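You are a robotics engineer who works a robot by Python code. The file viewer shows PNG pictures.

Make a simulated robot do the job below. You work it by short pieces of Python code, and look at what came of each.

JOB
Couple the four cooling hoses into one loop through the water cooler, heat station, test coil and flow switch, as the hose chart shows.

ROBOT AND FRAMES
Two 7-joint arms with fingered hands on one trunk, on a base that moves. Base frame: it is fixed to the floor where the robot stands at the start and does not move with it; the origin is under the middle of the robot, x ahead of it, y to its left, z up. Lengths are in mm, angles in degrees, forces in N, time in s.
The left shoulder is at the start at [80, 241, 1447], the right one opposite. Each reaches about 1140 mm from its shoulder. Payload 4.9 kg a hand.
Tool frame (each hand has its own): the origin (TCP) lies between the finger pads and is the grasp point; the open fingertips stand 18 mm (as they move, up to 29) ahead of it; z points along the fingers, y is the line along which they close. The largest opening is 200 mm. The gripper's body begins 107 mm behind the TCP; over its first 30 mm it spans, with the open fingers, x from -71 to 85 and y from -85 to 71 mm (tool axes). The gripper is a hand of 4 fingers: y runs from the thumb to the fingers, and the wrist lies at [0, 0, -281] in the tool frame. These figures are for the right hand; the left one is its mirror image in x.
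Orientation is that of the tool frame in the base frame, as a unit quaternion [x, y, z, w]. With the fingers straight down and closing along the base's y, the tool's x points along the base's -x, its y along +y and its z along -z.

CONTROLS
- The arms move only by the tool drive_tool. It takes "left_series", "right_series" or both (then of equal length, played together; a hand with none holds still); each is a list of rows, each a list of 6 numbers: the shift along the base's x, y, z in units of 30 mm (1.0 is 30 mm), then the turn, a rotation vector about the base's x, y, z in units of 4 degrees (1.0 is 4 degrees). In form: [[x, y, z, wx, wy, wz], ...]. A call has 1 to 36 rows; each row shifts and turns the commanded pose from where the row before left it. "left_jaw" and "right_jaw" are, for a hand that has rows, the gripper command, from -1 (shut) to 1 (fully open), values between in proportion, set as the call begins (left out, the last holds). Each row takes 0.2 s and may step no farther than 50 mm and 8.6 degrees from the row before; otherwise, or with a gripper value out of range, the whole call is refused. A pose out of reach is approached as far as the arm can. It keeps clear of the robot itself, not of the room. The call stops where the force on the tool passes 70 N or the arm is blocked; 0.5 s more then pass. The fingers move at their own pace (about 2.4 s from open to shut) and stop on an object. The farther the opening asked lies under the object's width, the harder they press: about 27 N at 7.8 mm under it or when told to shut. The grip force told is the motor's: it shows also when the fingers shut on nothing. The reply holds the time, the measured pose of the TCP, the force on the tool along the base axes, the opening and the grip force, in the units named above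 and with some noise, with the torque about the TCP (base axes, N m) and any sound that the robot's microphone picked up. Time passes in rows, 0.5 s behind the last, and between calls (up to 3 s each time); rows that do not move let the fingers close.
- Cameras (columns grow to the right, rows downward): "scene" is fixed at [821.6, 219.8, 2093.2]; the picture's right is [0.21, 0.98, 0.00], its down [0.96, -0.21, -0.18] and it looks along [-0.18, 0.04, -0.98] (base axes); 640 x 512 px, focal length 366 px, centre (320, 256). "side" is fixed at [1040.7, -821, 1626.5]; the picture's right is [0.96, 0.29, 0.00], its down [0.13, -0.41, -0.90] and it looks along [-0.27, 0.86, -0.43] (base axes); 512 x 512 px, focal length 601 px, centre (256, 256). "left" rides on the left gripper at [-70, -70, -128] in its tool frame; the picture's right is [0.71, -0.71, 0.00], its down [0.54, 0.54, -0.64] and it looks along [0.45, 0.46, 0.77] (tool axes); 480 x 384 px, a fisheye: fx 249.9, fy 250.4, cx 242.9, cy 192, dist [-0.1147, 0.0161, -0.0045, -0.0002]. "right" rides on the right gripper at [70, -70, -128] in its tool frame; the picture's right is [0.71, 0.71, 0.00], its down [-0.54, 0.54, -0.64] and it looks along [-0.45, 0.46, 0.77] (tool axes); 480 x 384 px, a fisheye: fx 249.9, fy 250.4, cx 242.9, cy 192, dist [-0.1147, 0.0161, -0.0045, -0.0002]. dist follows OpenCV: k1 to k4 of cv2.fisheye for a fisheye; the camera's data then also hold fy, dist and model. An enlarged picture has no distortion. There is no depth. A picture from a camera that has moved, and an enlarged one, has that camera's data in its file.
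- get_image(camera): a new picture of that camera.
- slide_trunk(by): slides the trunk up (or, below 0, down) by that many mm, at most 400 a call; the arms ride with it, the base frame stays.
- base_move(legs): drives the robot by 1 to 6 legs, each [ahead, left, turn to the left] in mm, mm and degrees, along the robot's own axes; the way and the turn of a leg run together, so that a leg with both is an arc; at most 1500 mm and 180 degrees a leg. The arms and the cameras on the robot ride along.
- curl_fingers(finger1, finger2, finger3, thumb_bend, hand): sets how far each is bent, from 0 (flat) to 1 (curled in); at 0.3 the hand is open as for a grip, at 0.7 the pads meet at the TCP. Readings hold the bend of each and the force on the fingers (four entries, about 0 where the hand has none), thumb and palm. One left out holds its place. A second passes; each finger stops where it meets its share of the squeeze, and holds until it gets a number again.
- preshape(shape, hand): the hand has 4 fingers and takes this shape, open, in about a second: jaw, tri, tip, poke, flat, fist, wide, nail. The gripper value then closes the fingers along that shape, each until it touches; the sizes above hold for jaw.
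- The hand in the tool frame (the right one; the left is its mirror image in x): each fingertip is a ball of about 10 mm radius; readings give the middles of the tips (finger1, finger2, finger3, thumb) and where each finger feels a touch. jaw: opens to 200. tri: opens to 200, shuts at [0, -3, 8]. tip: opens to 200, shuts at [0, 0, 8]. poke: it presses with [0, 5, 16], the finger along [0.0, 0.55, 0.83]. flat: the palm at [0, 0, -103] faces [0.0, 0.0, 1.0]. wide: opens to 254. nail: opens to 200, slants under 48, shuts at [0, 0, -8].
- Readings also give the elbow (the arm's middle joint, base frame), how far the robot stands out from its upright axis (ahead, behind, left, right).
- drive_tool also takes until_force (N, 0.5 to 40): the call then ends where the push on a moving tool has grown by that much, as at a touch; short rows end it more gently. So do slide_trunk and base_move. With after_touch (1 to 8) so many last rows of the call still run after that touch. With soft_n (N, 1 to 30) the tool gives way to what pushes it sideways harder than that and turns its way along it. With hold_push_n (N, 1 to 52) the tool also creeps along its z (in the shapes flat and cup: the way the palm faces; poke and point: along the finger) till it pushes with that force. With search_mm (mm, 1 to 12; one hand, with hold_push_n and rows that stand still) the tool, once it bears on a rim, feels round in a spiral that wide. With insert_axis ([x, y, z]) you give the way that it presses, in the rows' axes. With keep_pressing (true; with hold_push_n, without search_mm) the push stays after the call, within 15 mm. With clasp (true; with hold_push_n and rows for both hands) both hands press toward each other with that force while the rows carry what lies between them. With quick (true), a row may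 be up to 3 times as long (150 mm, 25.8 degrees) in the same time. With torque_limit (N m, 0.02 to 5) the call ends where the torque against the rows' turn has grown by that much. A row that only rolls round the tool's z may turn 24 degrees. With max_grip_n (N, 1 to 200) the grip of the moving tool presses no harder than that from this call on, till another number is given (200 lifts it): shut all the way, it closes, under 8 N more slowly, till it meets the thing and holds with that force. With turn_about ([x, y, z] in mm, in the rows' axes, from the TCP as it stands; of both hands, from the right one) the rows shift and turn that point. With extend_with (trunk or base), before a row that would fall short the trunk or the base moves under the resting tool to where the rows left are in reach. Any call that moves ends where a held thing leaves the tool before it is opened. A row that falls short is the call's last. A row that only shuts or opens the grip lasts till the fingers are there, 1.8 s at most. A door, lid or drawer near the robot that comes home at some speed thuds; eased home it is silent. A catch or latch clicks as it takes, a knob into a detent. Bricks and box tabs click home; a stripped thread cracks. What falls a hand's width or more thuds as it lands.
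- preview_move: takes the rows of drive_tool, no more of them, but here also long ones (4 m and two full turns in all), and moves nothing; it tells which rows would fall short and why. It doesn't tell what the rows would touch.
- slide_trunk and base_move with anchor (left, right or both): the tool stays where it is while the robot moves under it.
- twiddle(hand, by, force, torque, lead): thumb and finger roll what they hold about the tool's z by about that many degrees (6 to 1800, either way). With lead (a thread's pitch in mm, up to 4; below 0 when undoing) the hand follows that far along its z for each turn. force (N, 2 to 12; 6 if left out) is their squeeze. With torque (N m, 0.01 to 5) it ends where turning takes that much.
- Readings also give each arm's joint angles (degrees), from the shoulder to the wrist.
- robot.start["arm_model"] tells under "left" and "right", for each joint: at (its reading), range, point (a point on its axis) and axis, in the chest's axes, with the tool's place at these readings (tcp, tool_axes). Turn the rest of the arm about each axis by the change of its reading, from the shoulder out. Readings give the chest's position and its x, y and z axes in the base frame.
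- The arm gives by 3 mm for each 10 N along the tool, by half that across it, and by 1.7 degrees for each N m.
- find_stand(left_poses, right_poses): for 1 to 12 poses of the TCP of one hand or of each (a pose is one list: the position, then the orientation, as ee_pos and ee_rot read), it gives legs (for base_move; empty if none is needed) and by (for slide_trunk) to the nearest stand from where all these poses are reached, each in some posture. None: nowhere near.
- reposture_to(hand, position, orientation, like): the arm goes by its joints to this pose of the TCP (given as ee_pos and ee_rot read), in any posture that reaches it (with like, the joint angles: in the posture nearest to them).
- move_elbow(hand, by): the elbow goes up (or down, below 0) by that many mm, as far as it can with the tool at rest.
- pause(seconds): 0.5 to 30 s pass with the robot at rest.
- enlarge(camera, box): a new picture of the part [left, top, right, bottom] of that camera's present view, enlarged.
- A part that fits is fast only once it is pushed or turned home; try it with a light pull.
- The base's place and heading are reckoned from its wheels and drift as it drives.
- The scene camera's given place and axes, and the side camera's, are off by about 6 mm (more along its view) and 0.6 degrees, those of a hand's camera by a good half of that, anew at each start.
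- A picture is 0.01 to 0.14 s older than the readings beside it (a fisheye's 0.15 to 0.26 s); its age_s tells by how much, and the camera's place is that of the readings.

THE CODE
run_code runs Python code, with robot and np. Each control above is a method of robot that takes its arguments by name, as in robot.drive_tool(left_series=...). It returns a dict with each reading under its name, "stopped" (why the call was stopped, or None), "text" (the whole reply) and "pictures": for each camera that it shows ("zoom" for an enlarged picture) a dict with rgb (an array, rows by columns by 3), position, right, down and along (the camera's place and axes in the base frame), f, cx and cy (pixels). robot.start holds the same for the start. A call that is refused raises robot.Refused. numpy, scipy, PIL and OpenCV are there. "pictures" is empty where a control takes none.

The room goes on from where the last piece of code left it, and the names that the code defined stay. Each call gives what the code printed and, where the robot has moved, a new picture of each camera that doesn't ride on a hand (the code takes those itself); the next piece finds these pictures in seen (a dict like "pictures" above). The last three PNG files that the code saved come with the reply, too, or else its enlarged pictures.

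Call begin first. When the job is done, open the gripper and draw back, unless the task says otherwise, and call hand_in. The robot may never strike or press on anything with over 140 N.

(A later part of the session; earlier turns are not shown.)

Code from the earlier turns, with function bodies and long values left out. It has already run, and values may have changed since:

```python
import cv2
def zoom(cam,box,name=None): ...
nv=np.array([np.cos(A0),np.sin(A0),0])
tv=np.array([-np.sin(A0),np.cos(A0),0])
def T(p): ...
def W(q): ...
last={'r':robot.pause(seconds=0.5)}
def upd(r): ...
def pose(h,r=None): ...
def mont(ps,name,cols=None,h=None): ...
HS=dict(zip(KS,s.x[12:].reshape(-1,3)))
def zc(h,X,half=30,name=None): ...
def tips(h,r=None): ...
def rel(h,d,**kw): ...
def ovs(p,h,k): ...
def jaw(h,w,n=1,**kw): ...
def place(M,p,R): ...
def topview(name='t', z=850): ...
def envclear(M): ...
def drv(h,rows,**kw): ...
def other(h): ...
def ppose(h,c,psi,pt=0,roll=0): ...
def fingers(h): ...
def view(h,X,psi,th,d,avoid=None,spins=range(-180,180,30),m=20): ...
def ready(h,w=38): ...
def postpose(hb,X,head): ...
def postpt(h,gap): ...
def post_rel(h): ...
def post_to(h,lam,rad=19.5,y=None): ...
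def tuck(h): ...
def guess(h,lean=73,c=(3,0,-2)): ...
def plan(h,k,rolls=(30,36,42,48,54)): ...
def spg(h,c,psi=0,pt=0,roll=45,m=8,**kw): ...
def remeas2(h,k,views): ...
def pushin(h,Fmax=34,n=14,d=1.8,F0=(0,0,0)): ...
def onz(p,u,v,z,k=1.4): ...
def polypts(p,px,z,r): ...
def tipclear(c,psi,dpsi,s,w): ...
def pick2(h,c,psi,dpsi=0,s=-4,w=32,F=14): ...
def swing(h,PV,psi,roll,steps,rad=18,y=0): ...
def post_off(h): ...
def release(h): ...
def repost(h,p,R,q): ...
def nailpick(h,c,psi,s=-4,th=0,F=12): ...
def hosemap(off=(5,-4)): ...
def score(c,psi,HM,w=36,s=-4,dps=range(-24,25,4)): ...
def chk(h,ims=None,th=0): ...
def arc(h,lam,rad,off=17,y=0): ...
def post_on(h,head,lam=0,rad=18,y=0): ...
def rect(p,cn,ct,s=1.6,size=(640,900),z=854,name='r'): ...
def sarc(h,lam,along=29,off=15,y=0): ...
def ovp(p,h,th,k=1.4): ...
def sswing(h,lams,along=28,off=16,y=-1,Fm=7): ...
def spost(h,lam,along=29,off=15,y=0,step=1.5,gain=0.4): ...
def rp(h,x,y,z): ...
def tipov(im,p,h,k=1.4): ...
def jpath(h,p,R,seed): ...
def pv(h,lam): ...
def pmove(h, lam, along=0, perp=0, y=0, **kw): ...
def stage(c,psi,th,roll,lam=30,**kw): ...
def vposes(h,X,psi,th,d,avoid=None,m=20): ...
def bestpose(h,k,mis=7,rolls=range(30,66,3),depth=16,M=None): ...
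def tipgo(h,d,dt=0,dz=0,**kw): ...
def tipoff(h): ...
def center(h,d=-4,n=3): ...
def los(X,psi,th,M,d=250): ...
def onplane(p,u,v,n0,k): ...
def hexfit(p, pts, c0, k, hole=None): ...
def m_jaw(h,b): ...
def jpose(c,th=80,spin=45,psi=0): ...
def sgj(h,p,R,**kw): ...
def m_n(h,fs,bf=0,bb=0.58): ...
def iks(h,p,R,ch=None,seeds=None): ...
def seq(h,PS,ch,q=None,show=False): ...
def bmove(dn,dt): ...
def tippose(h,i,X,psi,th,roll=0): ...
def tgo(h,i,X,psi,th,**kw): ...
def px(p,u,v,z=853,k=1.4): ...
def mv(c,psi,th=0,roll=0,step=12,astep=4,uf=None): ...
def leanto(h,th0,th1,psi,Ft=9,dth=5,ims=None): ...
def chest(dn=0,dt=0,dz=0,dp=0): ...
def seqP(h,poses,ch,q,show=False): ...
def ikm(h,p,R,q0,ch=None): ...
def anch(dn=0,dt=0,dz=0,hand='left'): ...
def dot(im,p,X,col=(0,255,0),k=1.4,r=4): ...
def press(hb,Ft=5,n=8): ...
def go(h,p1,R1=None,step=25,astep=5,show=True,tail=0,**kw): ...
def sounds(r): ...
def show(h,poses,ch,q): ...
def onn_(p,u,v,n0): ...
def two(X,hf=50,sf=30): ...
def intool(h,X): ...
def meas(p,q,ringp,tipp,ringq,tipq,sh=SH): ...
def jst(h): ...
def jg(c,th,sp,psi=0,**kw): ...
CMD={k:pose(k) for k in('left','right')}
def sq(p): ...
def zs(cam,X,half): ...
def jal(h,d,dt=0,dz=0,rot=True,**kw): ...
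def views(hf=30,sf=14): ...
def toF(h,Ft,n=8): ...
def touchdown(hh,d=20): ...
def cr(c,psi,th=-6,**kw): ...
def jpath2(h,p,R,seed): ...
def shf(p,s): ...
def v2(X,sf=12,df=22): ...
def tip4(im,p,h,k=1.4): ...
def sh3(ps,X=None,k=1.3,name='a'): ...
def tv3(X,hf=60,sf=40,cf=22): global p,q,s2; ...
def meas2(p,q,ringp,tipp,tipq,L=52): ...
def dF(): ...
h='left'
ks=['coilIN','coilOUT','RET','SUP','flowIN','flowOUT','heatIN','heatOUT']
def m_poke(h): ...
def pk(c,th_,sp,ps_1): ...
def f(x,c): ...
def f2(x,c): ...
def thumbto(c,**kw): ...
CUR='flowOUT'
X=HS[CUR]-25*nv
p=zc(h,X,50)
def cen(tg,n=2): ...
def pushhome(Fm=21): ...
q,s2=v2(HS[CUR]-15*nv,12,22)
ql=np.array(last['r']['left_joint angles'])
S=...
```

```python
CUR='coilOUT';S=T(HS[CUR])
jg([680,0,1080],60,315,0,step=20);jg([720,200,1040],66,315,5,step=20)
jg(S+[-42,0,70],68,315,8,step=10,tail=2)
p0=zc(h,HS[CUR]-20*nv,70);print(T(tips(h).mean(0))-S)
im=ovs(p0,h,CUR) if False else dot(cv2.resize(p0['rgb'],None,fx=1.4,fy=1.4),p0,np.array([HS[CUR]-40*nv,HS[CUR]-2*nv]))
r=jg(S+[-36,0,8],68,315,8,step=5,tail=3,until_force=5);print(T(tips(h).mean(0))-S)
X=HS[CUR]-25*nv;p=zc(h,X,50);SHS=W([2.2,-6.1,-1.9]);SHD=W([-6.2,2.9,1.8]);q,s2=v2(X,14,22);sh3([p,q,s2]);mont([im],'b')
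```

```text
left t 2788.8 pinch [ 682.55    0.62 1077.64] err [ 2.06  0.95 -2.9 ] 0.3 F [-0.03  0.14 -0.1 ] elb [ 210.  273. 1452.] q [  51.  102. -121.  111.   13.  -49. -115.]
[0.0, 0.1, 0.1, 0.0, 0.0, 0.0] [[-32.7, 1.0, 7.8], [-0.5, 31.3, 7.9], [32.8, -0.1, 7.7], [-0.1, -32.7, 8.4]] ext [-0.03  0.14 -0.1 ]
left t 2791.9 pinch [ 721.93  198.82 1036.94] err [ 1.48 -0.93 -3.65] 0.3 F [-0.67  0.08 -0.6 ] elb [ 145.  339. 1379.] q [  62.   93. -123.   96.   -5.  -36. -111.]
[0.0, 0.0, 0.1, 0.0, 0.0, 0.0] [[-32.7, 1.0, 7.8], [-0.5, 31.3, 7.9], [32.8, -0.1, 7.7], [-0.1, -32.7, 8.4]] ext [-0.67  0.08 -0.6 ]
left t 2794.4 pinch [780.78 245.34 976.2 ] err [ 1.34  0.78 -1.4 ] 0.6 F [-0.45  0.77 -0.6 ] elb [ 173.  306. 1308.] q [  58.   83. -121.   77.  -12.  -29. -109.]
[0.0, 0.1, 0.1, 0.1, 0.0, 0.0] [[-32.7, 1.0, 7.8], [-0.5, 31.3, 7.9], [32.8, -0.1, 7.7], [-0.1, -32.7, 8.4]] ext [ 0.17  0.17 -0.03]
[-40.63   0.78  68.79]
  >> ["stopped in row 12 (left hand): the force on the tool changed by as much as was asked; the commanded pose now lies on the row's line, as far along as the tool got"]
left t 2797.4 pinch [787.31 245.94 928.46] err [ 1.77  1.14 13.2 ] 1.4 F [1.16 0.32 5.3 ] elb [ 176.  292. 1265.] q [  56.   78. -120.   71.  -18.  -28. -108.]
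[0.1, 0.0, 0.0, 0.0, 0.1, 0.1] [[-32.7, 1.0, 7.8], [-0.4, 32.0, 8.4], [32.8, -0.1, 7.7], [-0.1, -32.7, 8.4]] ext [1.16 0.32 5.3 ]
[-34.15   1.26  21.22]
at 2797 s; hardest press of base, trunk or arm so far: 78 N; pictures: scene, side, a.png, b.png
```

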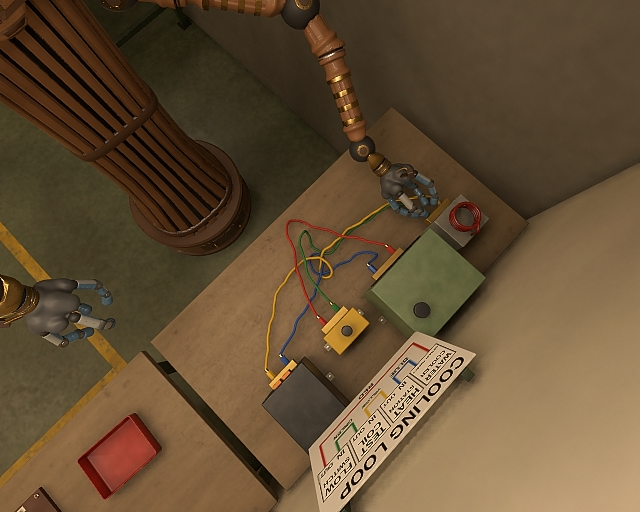

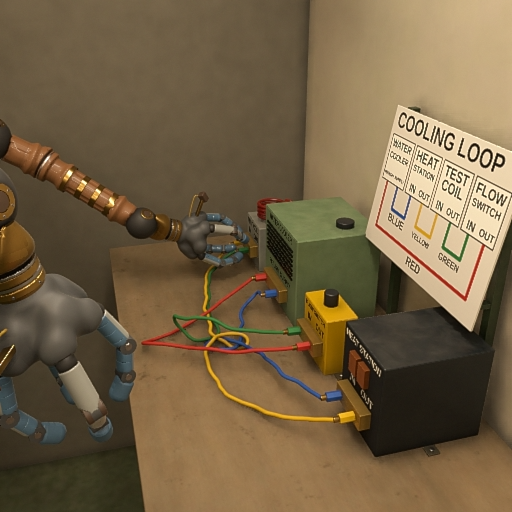

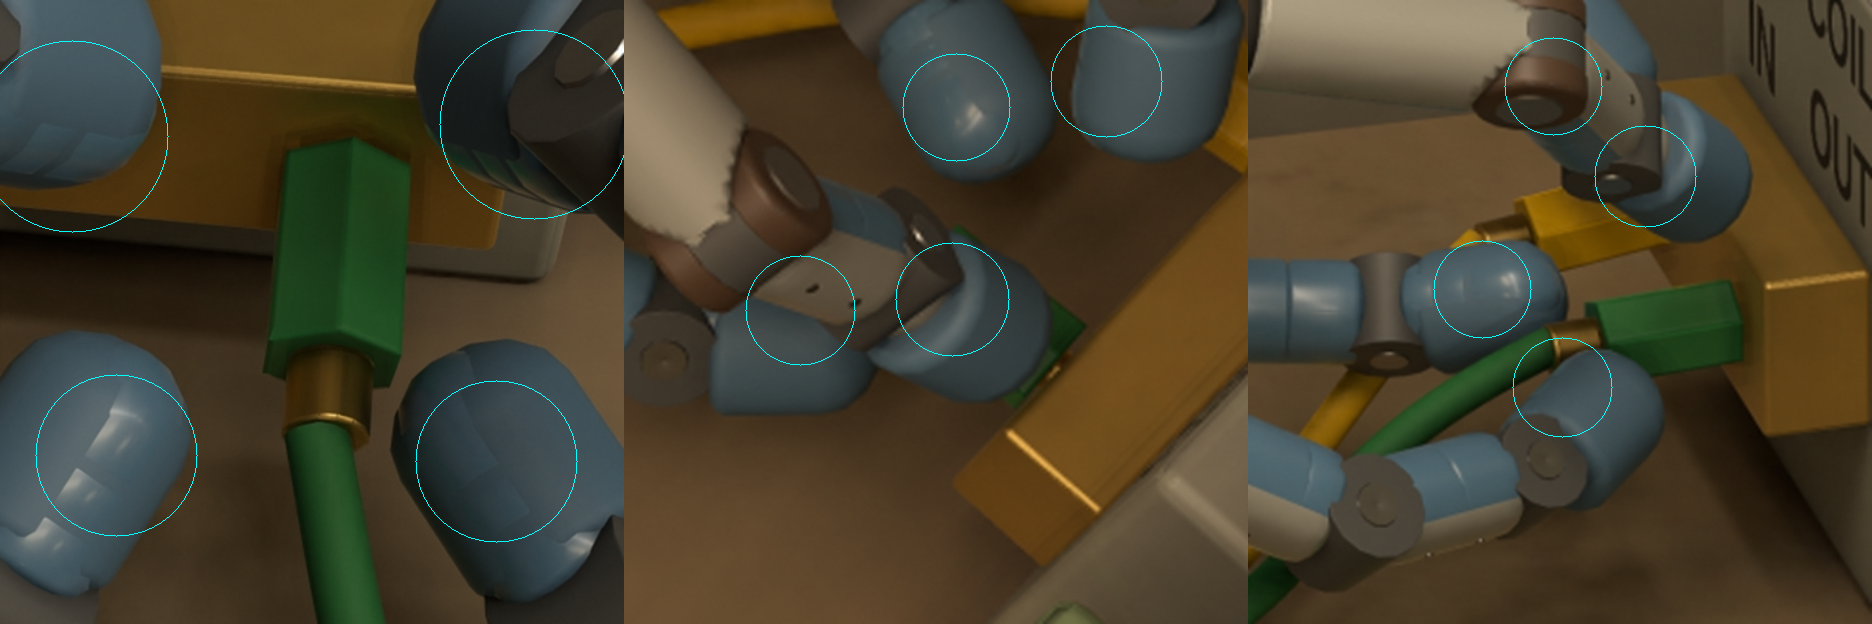

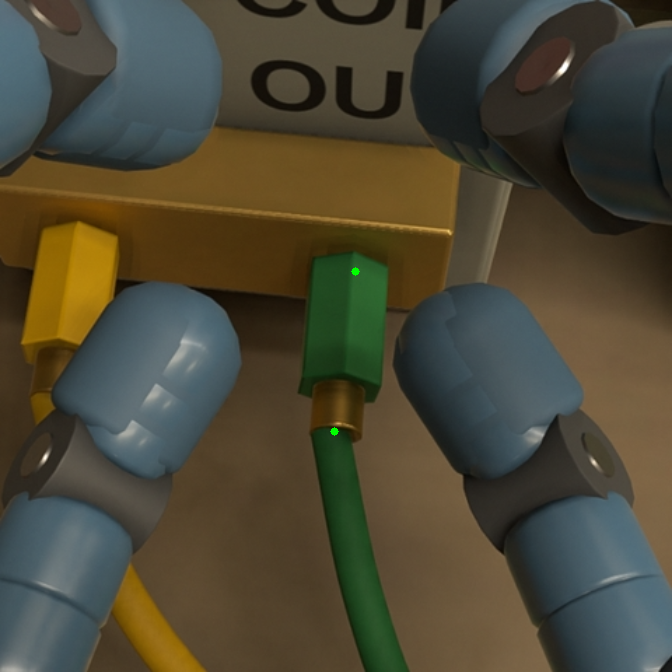

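```python
CMD[h]=pose(h)
rel(h,[0,-4,1],step=2,show=False);jaw(h,31,4,max_grip_n=5);jst(h)
r=rel(h,[2,0,-10],step=2,tail=2,until_force=4,show=False);jst(h);print(T(tips(h).mean(0))-S)
jaw(h,25,3);r=rel(h,[1,0,-5],step=2,tail=3,until_force=4,show=False);jst(h);print(T(tips(h).mean(0))-S)
X=HS[CUR]-25*nv;p=zc(h,X,50);q,s2=v2(X,14,22);sh3([p,q,s2])
```

```text
[0.0, 0.1, 0.0, 0.0, 0.0, 0.1] [[-24.4, -0.9, 8.0], [-0.2, 25.6, 7.9], [25.1, -0.3, 8.1], [-0.1, -24.8, 8.1]] ext [-0.2   0.38  1.49]
[0.0, 0.1, 0.0, 0.0, 0.1, 0.1] [[-24.4, -0.9, 8.0], [-1.9, 23.6, 7.8], [25.1, -0.3, 8.1], [-0.1, -24.8, 8.1]] ext [0.14 0.71 3.09]
[-33.72  -3.87  12.22]
  >> ["stopped in row 4 (left hand): the force on the tool changed by as much as was asked; the commanded pose now lies on the row's line, as far along as the tool got"]
[0.1, 1.2, 1.8, 0.1, 0.0, 0.0] [[-17.1, -0.1, 5.0], [-3.5, 16.8, 4.5], [19.1, -1.0, 5.2], [-0.4, -18.3, 4.5]] ext [-0.55 -0.12  2.4 ]
[-35.69  -3.84   9.53]
at 2805 s; hardest press of base, trunk or arm so far: 78 N; pictures: scene, side, a.png
```

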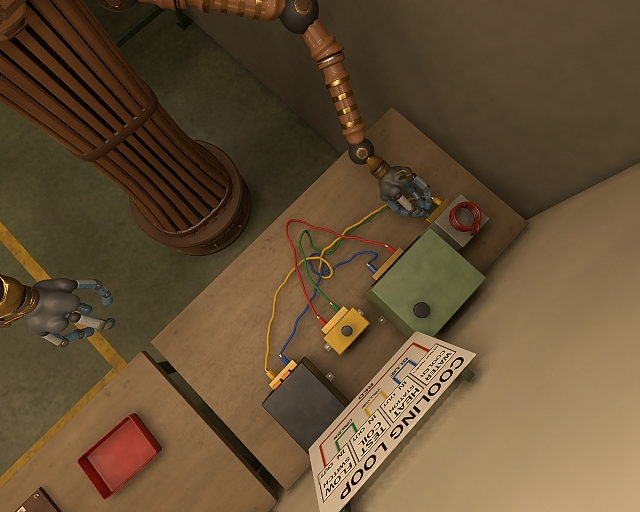

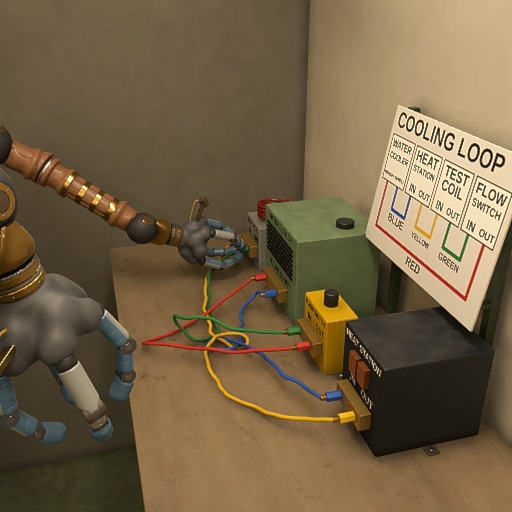

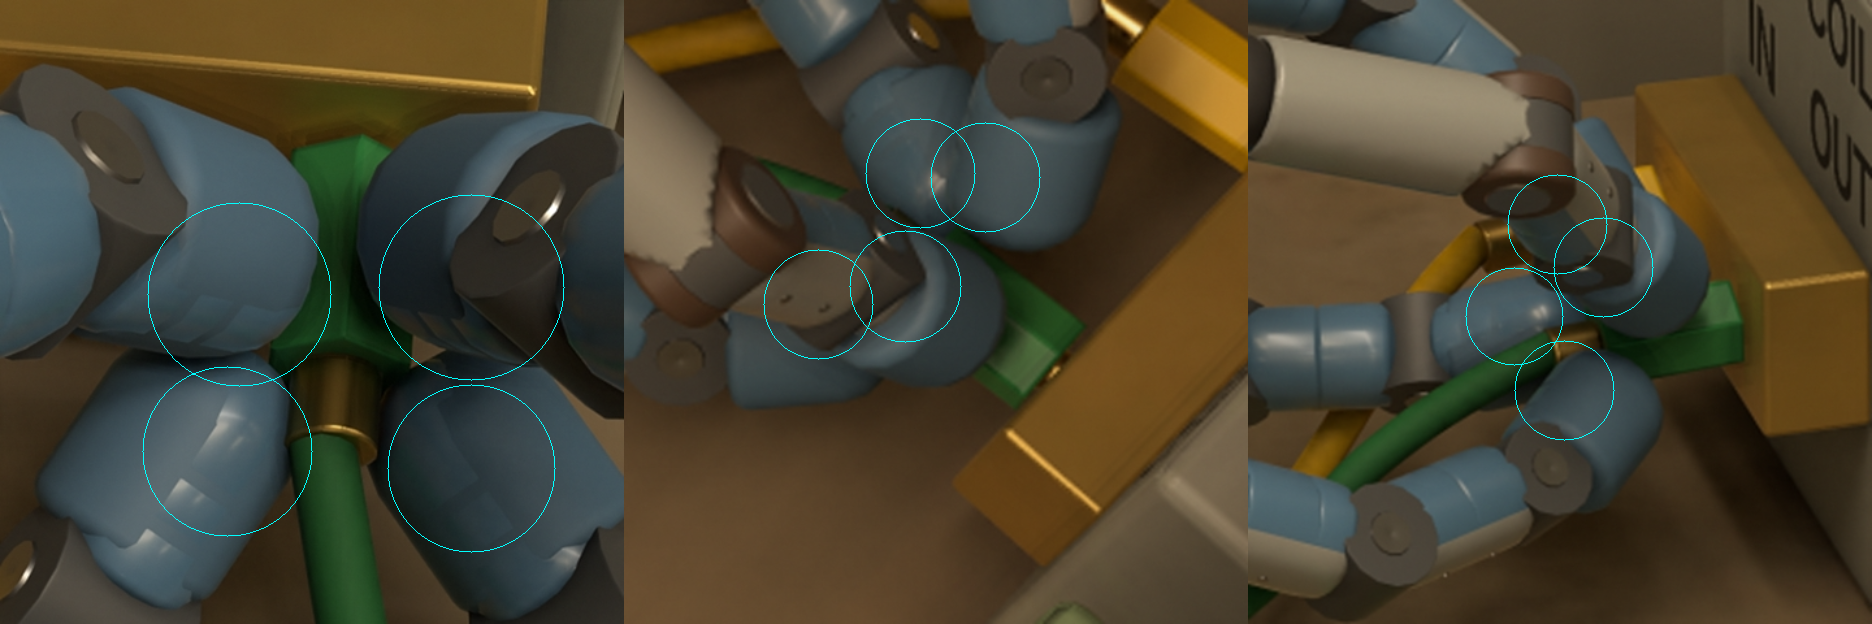

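```python
jaw(h,34,5);CMD[h]=pose(h)
cen(S+[-30,-3.5,4]);jst(h)
pushhome()
q,s2=v2(HS[CUR]-15*nv,12,22);mont([q,s2],'a')
```

```text
at [-30.89  -2.7    2.69]
[0.0, 0.1, 0.0, 0.0, 0.0, 0.1] [[-26.2, -0.4, 7.8], [-0.2, 27.2, 9.3], [26.9, -0.4, 8.0], [-0.8, -26.9, 8.2]] ext [1.91 0.86 6.48]
[6.5, 5.5, 4.2, 0.1, 7.9, 0.1] [[-18.1, 0.2, 9.5], [-1.4, 16.5, 8.7], [17.3, -0.2, 8.5], [0.0, -17.6, 8.8]] ext [-1.06  0.85  3.73]
[26.3, 24.5, 22.3, 0.0, 27.5, 0.0] [[-17.1, 0.3, 7.6], [-1.1, 15.9, 8.3], [15.1, 1.1, 8.4], [0.2, -14.5, 8.4]] ext [-0.35  0.76  4.22]
w 11.9
[-30.93  -2.95   1.98] [-0.35  0.76  4.22]
[-30.68  -3.12   2.38] [-3.9   0.66  4.03]
[-30.5   -2.64   2.07] [-5.78  0.38  2.8 ]
[-30.28  -2.66   2.35] [-9.67 -0.85  3.08]
[-30.25  -2.81   2.15] [-11.67  -0.93   2.9 ]
[-30.13  -2.41   2.53] [-13.61  -1.75   3.13]
[-29.8   -2.25   2.62] [-17.25  -2.15   3.37]
[-28.34  -2.71   4.  ] [-20.76  -0.81   2.02]
[-28.4   -2.45   4.1 ] [-24.48  -0.51   0.54]
unloaded [-3.9   0.2  -0.58]
at 2823 s; hardest press of base, trunk or arm so far: 78 N; pictures: scene, side, a.png
```

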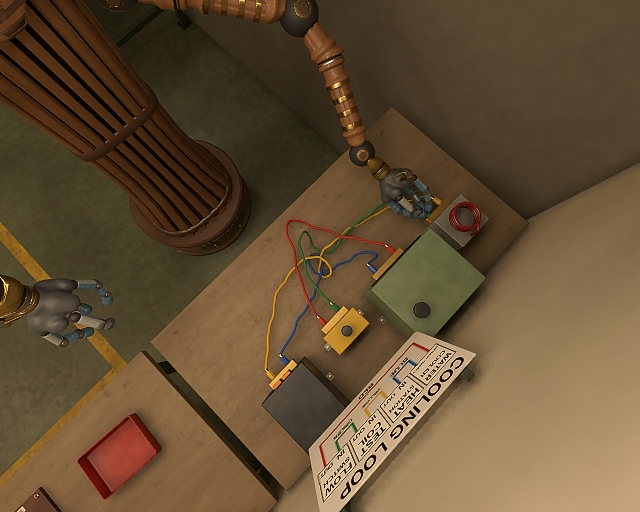

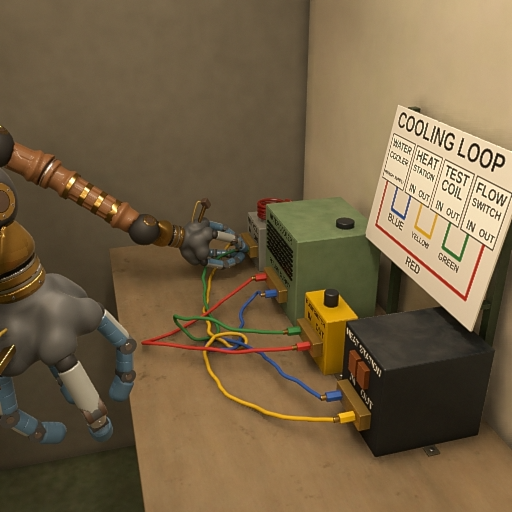

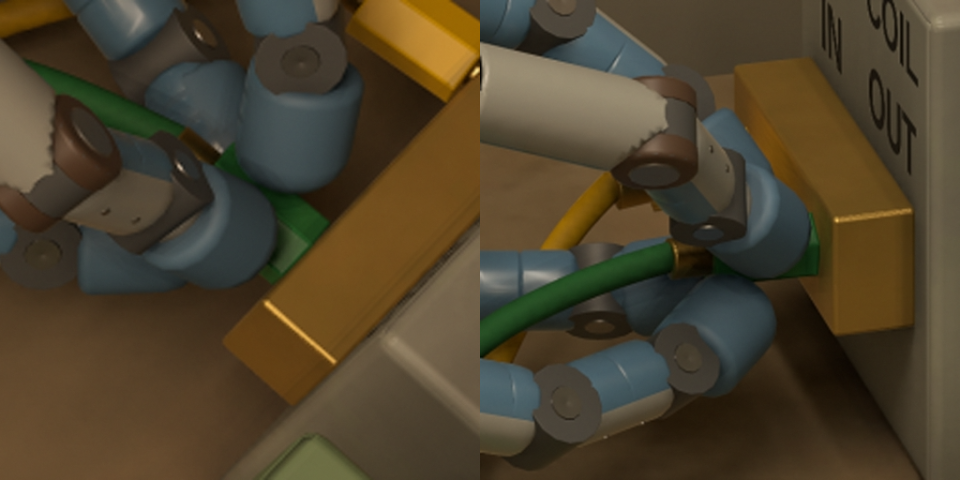

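```python
jaw(h,33,5);rel(h,[0,0,20],step=3,show=False);rel(h,[-8,0,45],step=5,tail=1);jst(h)
CUR='coilIN';S=T(HS[CUR]);AN=(66,278,4)
ql=np.array(last['r']['left_joint angles'])
show('left',[jpose(W(c_),*AN) for c_ in(S+[-48,40,60],S+[-30,-4,4])],chest(),ql)
for c_ in(S+[-48,40,60],S+[-38,18,25],S+[-30,-4,4]):print(envclear(place(m_jaw(h,0.62),*jpose(W(c_),*AN))))
jaw(h,42,3)
jg(S+[-50,35,60],*AN,step=10,tail=2)
p=zc(h,HS[CUR]-30*nv,80);im=dot(cv2.resize(p['rgb'],None,fx=1.4,fy=1.4),p,np.array([HS[CUR]-40*nv,HS[CUR]-2*nv]))
q=zs('scene',HS[CUR]-14*nv-30*tv,16);mont([im,q],'a')
```

```text
left t 2829.2 pinch [784.38 241.21 977.11] err [-2.44  0.63 -0.85] 0.6 F [-0.14 -0.03 -0.4 ] elb [ 175.  305. 1309.] q [  57.   84. -122.   77.  -12.  -30. -108.]
[0.0, 0.1, 0.0, 0.0, 0.0, 0.1] [[-26.7, 0.6, 7.9], [0.4, 26.3, 7.4], [27.0, -0.1, 8.4], [-0.3, -25.8, 8.0]] ext [-0.14 -0.03 -0.4 ]
[766. 344. 970.] [  64.   75. -110.   64.   -2.   -9.  -97.] 0.0 [ 132.  322. 1255.]
[784. 300. 914.] [  59.   68. -105.   58.   -8.  -10.  -98.] 0.0 [ 151.  285. 1202.]
[('coilb', 48.0), ('b4', 51.5), ('coil', 57.3)]
[('b4', 27.5), ('table', 36.2), ('coilb', 37.0)]
[('b4', 12.6), ('table', 15.2), ('coilb', 29.0)]
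left t 2833.0 pinch [770.28 341.16 965.78] err [-1.6   1.04 -1.15] 0.4 F [0.21 0.7  0.3 ] elb [ 123.  332. 1260.] q [  65.   76. -111.   67.   -5.  -10.  -94.]
[0.1, 0.1, 0.0, 0.0, 0.1, 0.0] [[-29.6, -0.4, 8.1], [-0.5, 30.1, 9.8], [31.6, -0.2, 8.3], [-0.1, -30.6, 7.9]] ext [-0.24  0.4  -0.09]
at 2833 s; hardest press of base, trunk or arm so far: 78 N; pictures: scene, side, a.png
```

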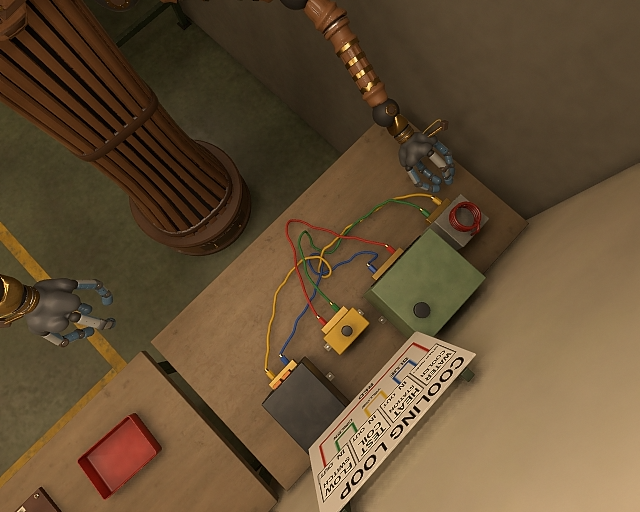

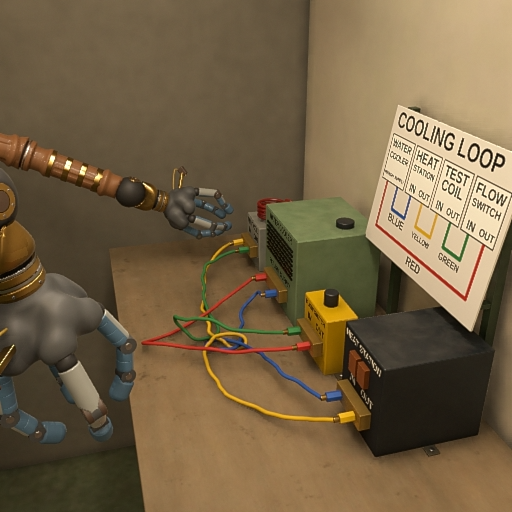

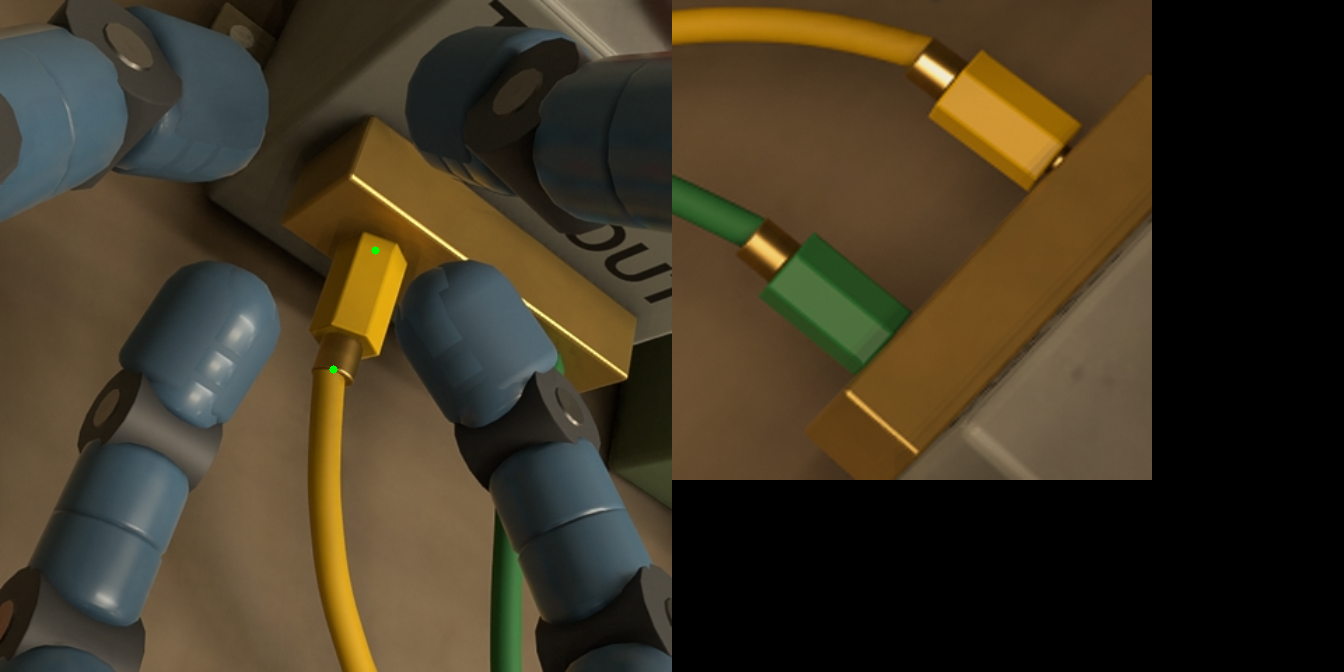

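```python
r=jg(S+[-38,10,22],*AN,step=4,tail=1,until_force=4)
if not r['stopped']: r=jg(S+[-33,-2,5],*AN,step=2,tail=3,until_force=4)
print(T(tips(h).mean(0))-S)
X=HS[CUR]-25*nv;p=zc(h,X,50);q,s2=v2(X,14,22);sh3([p,q,s2])
```

```text
left t 2835.8 pinch [781.53 316.8  927.58] err [-2.35  1.69 -1.35] 0.4 F [-0.    0.36  0.4 ] elb [ 135.  310. 1222.] q [  62.   71. -108.   64.   -9.  -11.  -94.]
[0.0, 0.1, 0.0, 0.0, 0.0, 0.1] [[-29.6, -0.4, 8.1], [-0.5, 30.1, 9.8], [31.6, -0.2, 8.3], [-0.1, -30.6, 7.9]] ext [-0.    0.36  0.4 ]
  >> ["stopped in row 14 (left hand): the force on the tool changed by as much as was asked; the commanded pose now lies on the row's line, as far along as the tool got"]
left t 2839.5 pinch [784.51 304.03 913.05] err [-4.37  1.02  1.15] 0.8 F [-0.59  2.77  1.7 ] elb [ 145.  301. 1208.] q [  61.   69. -107.   62.  -10.  -10.  -94.]
[0.0, 0.1, 1.0, 0.0, 0.0, 0.0] [[-29.6, -0.4, 8.1], [-0.5, 30.1, 9.8], [30.3, -1.2, 8.5], [-0.1, -30.6, 7.9]] ext [-2.9   1.7   1.68]
[-36.63  -1.13   6.38]
at 2839 s; hardest press of base, trunk or arm so far: 78 N; pictures: scene, side, a.png
```

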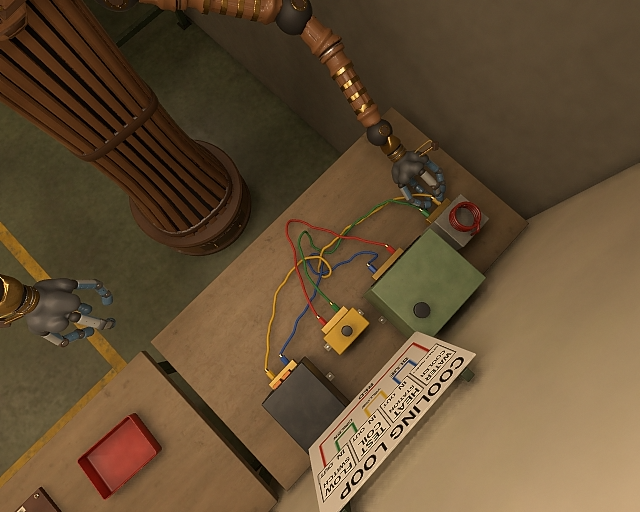

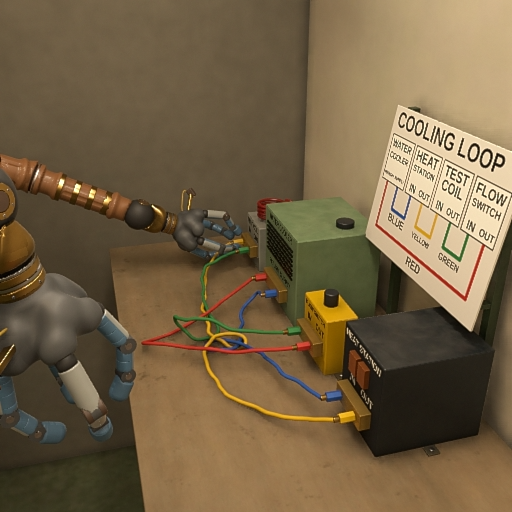

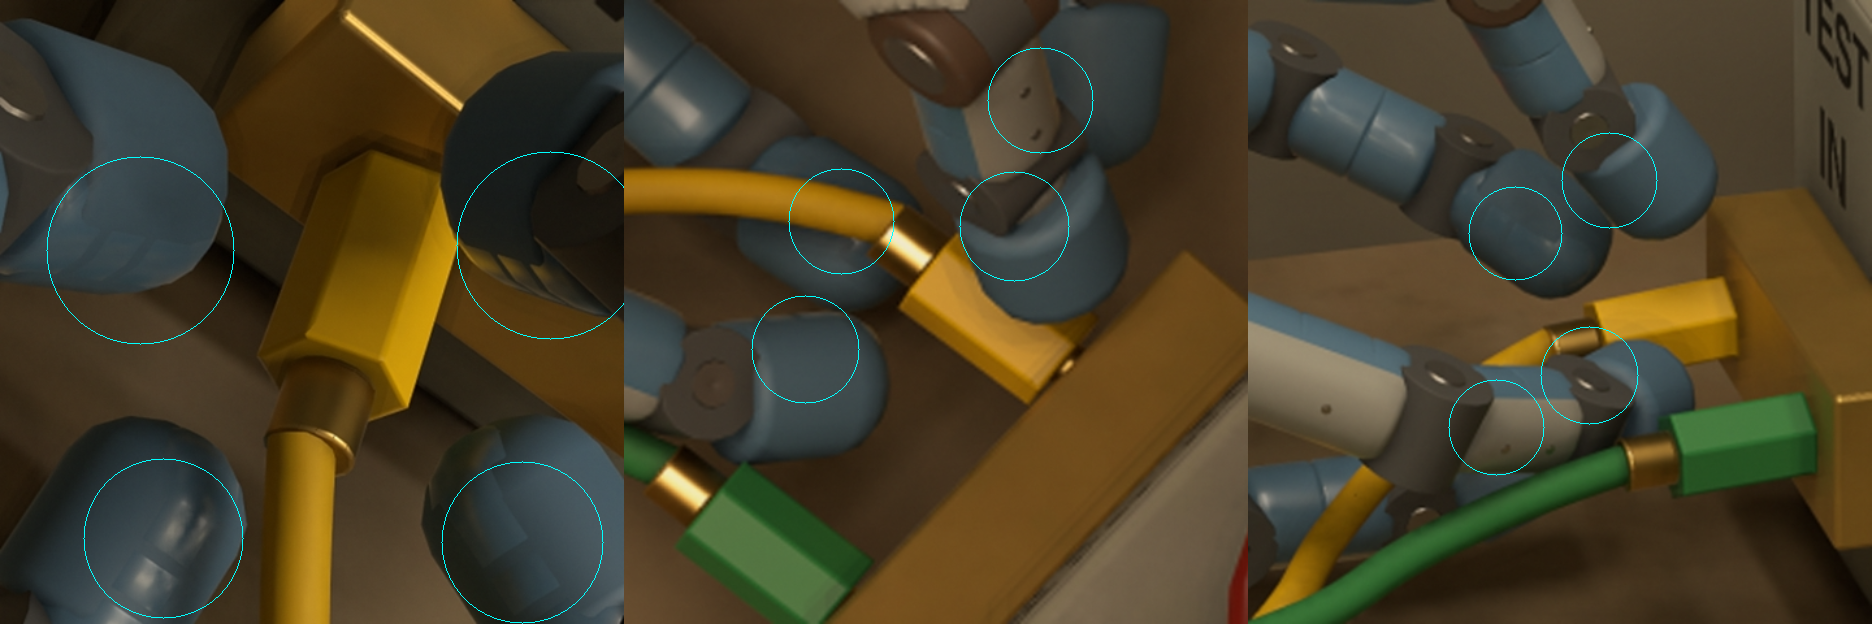

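```python
CMD[h]=pose(h);jaw(h,31,4,max_grip_n=5);jst(h)
cen(S+[-31,-2.5,4]);jst(h)
pushhome()
q,s2=v2(HS[CUR]-15*nv,12,22);mont([q,s2],'a')
```

```text
[0.0, 0.1, 0.0, 0.1, 0.0, 0.2] [[-24.9, 0.6, 8.1], [-0.4, 25.1, 8.5], [24.9, 0.0, 7.9], [0.6, -25.9, 7.5]] ext [-0.41  0.67  0.59]
at [-29.92  -1.4    2.56]
[0.0, 0.0, 0.0, 0.0, 0.0, 0.1] [[-24.9, 0.6, 8.1], [-0.4, 25.1, 8.5], [24.9, 0.0, 7.9], [0.6, -25.9, 7.5]] ext [0.1  0.53 0.49]
[3.0, 4.5, 4.5, 0.0, 5.8, 0.1] [[-14.2, 1.0, 8.0], [0.1, 18.9, 7.9], [19.0, -0.4, 7.5], [0.7, -17.2, 8.0]] ext [0.06 0.33 0.36]
[21.4, 21.2, 24.3, 0.1, 23.0, 0.0] [[-11.5, -0.1, 7.7], [-1.3, 17.7, 7.2], [17.4, -1.0, 8.2], [-0.4, -14.7, 6.9]] ext [1.6  0.86 1.07]
w 15.7
[-30.07  -2.68   2.28] [1.6  0.86 1.07]
[-29.79  -2.63   2.39] [1.35 0.17 1.96]
[-29.7   -2.6    2.53] [-2.36 -0.09  3.06]
[-30.41  -1.97   3.08] [-8.25  0.16  1.34]
[-30.38  -2.     3.03] [-10.6   -0.01   1.05]
[-30.71  -1.83   2.65] [-13.42  -0.23   1.22]
[-30.19  -1.57   3.64] [-16.58  -0.42   2.81]
[-29.1   -1.62   4.56] [-18.54   0.25   1.92]
[-28.31  -1.25   4.44] [-20.83   0.02   3.73]
[-28.46  -2.23   5.14] [-22.03   0.36   3.37]
unloaded [-2.25  1.28  1.33]
at 2859 s; hardest press of base, trunk or arm so far: 78 N; pictures: scene, side, a.png
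```

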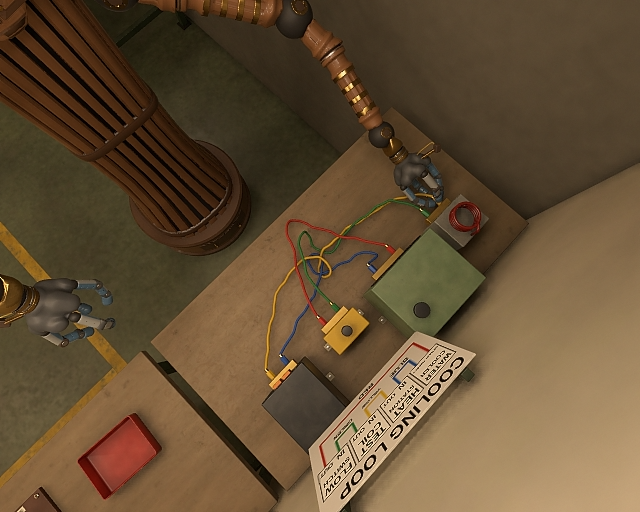

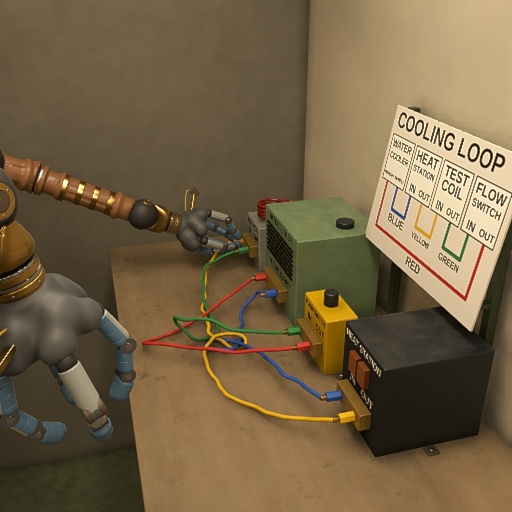

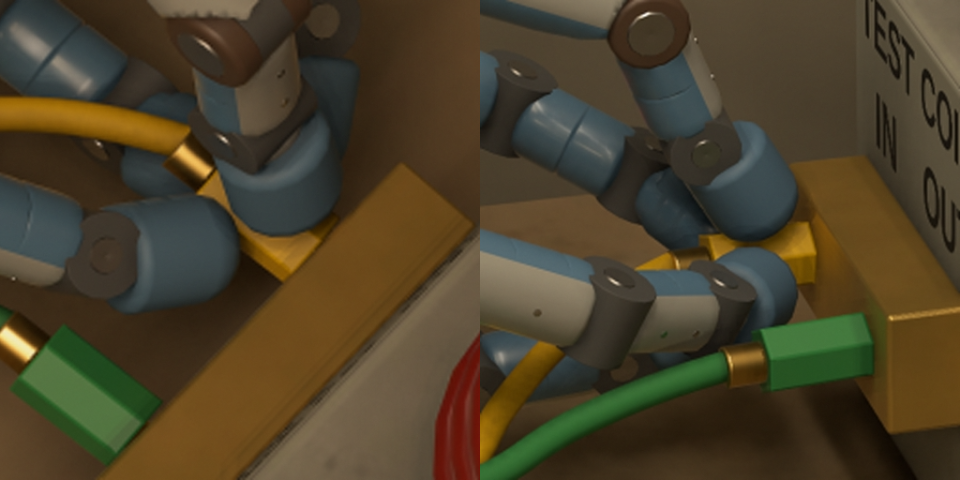

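```python
jaw(h,32,5);CMD[h]=pose(h)
rel(h,[-5,3,5],step=2,show=False);jaw(h,41,3)
rel(h,[-5,14,20],step=3,show=False);rel(h,[-10,22,40],step=5,tail=1);jst(h)
jg([690,250,1070],60,290,4,step=15)
jg([520,110,1140],35,250,0,step=20)
jg([380,60,1150],18,190,0,step=20)
upd(robot.pause(seconds=20))
ims=[cv2.resize(zs('scene',HS[k]-14*nv,11)['rgb'],(400,400)) for k in ks];mont(ims,'a',cols=4);topview('t')
```

```text
left t 2868.0 pinch [775.55 340.78 976.62] err [ 1.39 -2.11 -1.5 ] 0.1 F [-0.45  0.77  0.1 ] elb [ 132.  330. 1272.] q [  64.   78. -112.   67.   -5.  -10.  -91.]
[0.1, 0.0, 0.0, 0.0, 0.0, 0.0] [[-29.6, -0.2, 8.2], [0.5, 30.0, 7.7], [30.4, 0.3, 7.6], [0.1, -30.0, 7.2]] ext [-0.45  0.77  0.1 ]
left t 2870.6 pinch [ 691.1   248.32 1067.99] err [ 1.61 -1.4  -2.2 ] 0.3 F [ 0.14  0.03 -1.  ] elb [ 111.  353. 1440.] q [  67.  101. -123.   98.    7.  -27.  -93.]
[0.0, 0.0, 0.0, 0.0, 0.2, 0.0] [[-29.6, -0.2, 8.2], [0.5, 30.0, 7.7], [30.4, 0.3, 7.6], [0.1, -30.0, 7.2]] ext [ 0.14  0.03 -1.  ]
left t 2873.6 pinch [ 520.85  106.36 1139.46] err [ 1.07 -3.4  -1.05] 0.4 F [-0.38 -0.59 -0.2 ] elb [  52.  362. 1514.] q [  75.  108. -102.  124.   65.  -50.  -96.]
[0.0, 0.0, 0.0, 0.1, 0.1, 0.0] [[-29.6, -0.2, 8.2], [0.5, 30.0, 7.7], [30.4, 0.3, 7.6], [0.1, -30.0, 7.2]] ext [-0.38 -0.59 -0.2 ]
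left t 2876.7 pinch [ 380.14   58.29 1151.19] err [ 0.07 -1.64  0.59] 0.4 F [-0.49 -0.39 -0.1 ] elb [  27.  372. 1511.] q [ 79. 108. -91. 135.  86. -68. -39.]
[0.0, 0.1, 0.1, 0.1, 0.1, 0.1] [[-29.6, -0.2, 8.2], [0.5, 30.0, 7.7], [30.4, 0.3, 7.6], [0.1, -30.0, 7.2]] ext [-0.49 -0.39 -0.1 ]
at 2897 s; hardest press of base, trunk or arm so far: 78 N; pictures: scene, side, a.png, t.png
```

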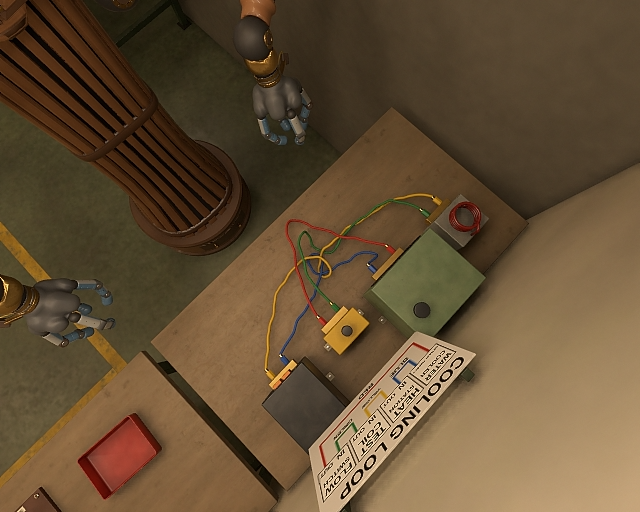

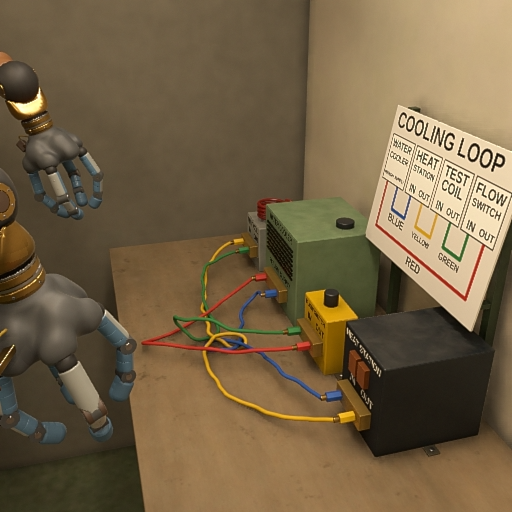

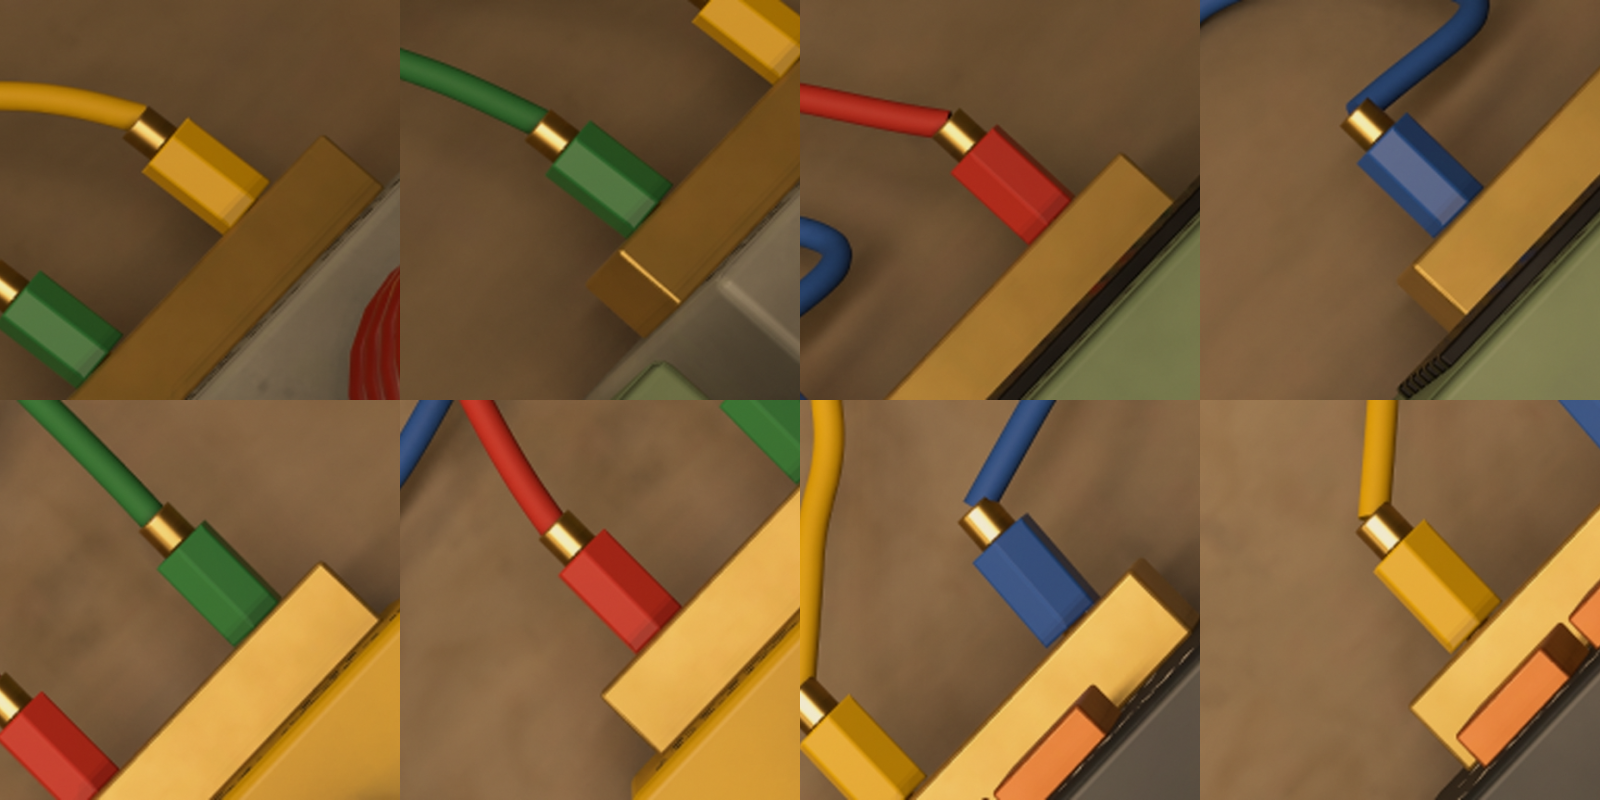

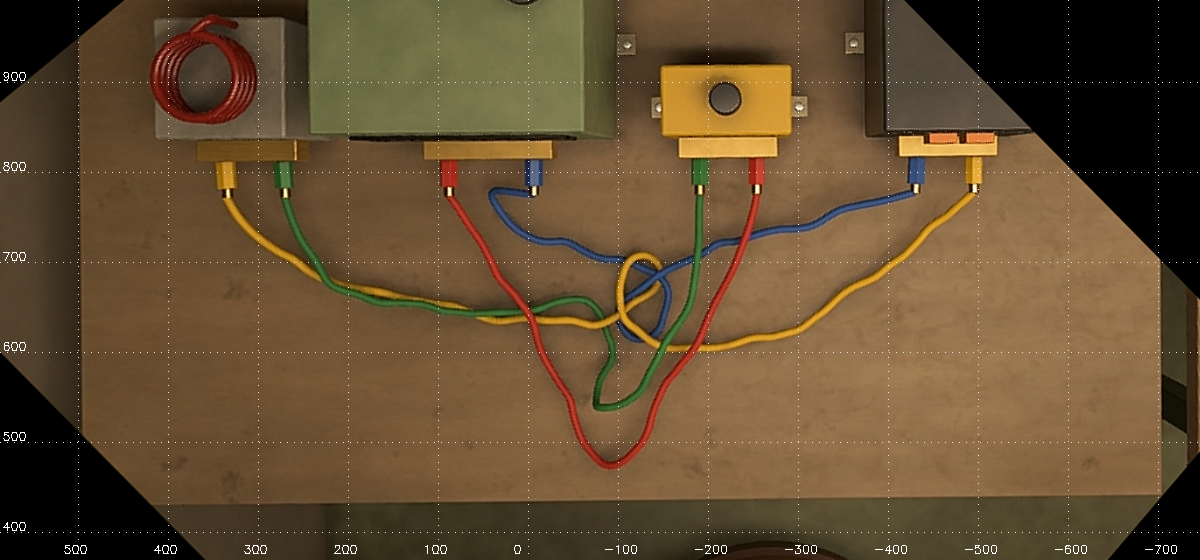

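```python
q=zs('scene',HS['heatOUT']-6*nv,6);s2=zs('side',HS['heatOUT']+W([-10,30,30]),45)
print('mm/px',np.linalg.norm(HS['heatOUT']-q['position'])/q['f'])
c_=zoom('side',[355,95,512,335]);mont([q,s2],'a');mont([c_],'b')
s3=zs('side',W([830,40,940]),75);mont([cv2.resize(s3['rgb'],(800,800))],'c')
```

```text
mm/px 0.2201726808693619
at 2897 s; hardest press of base, trunk or arm so far: 78 N; pictures: a.png, b.png, c.png
```

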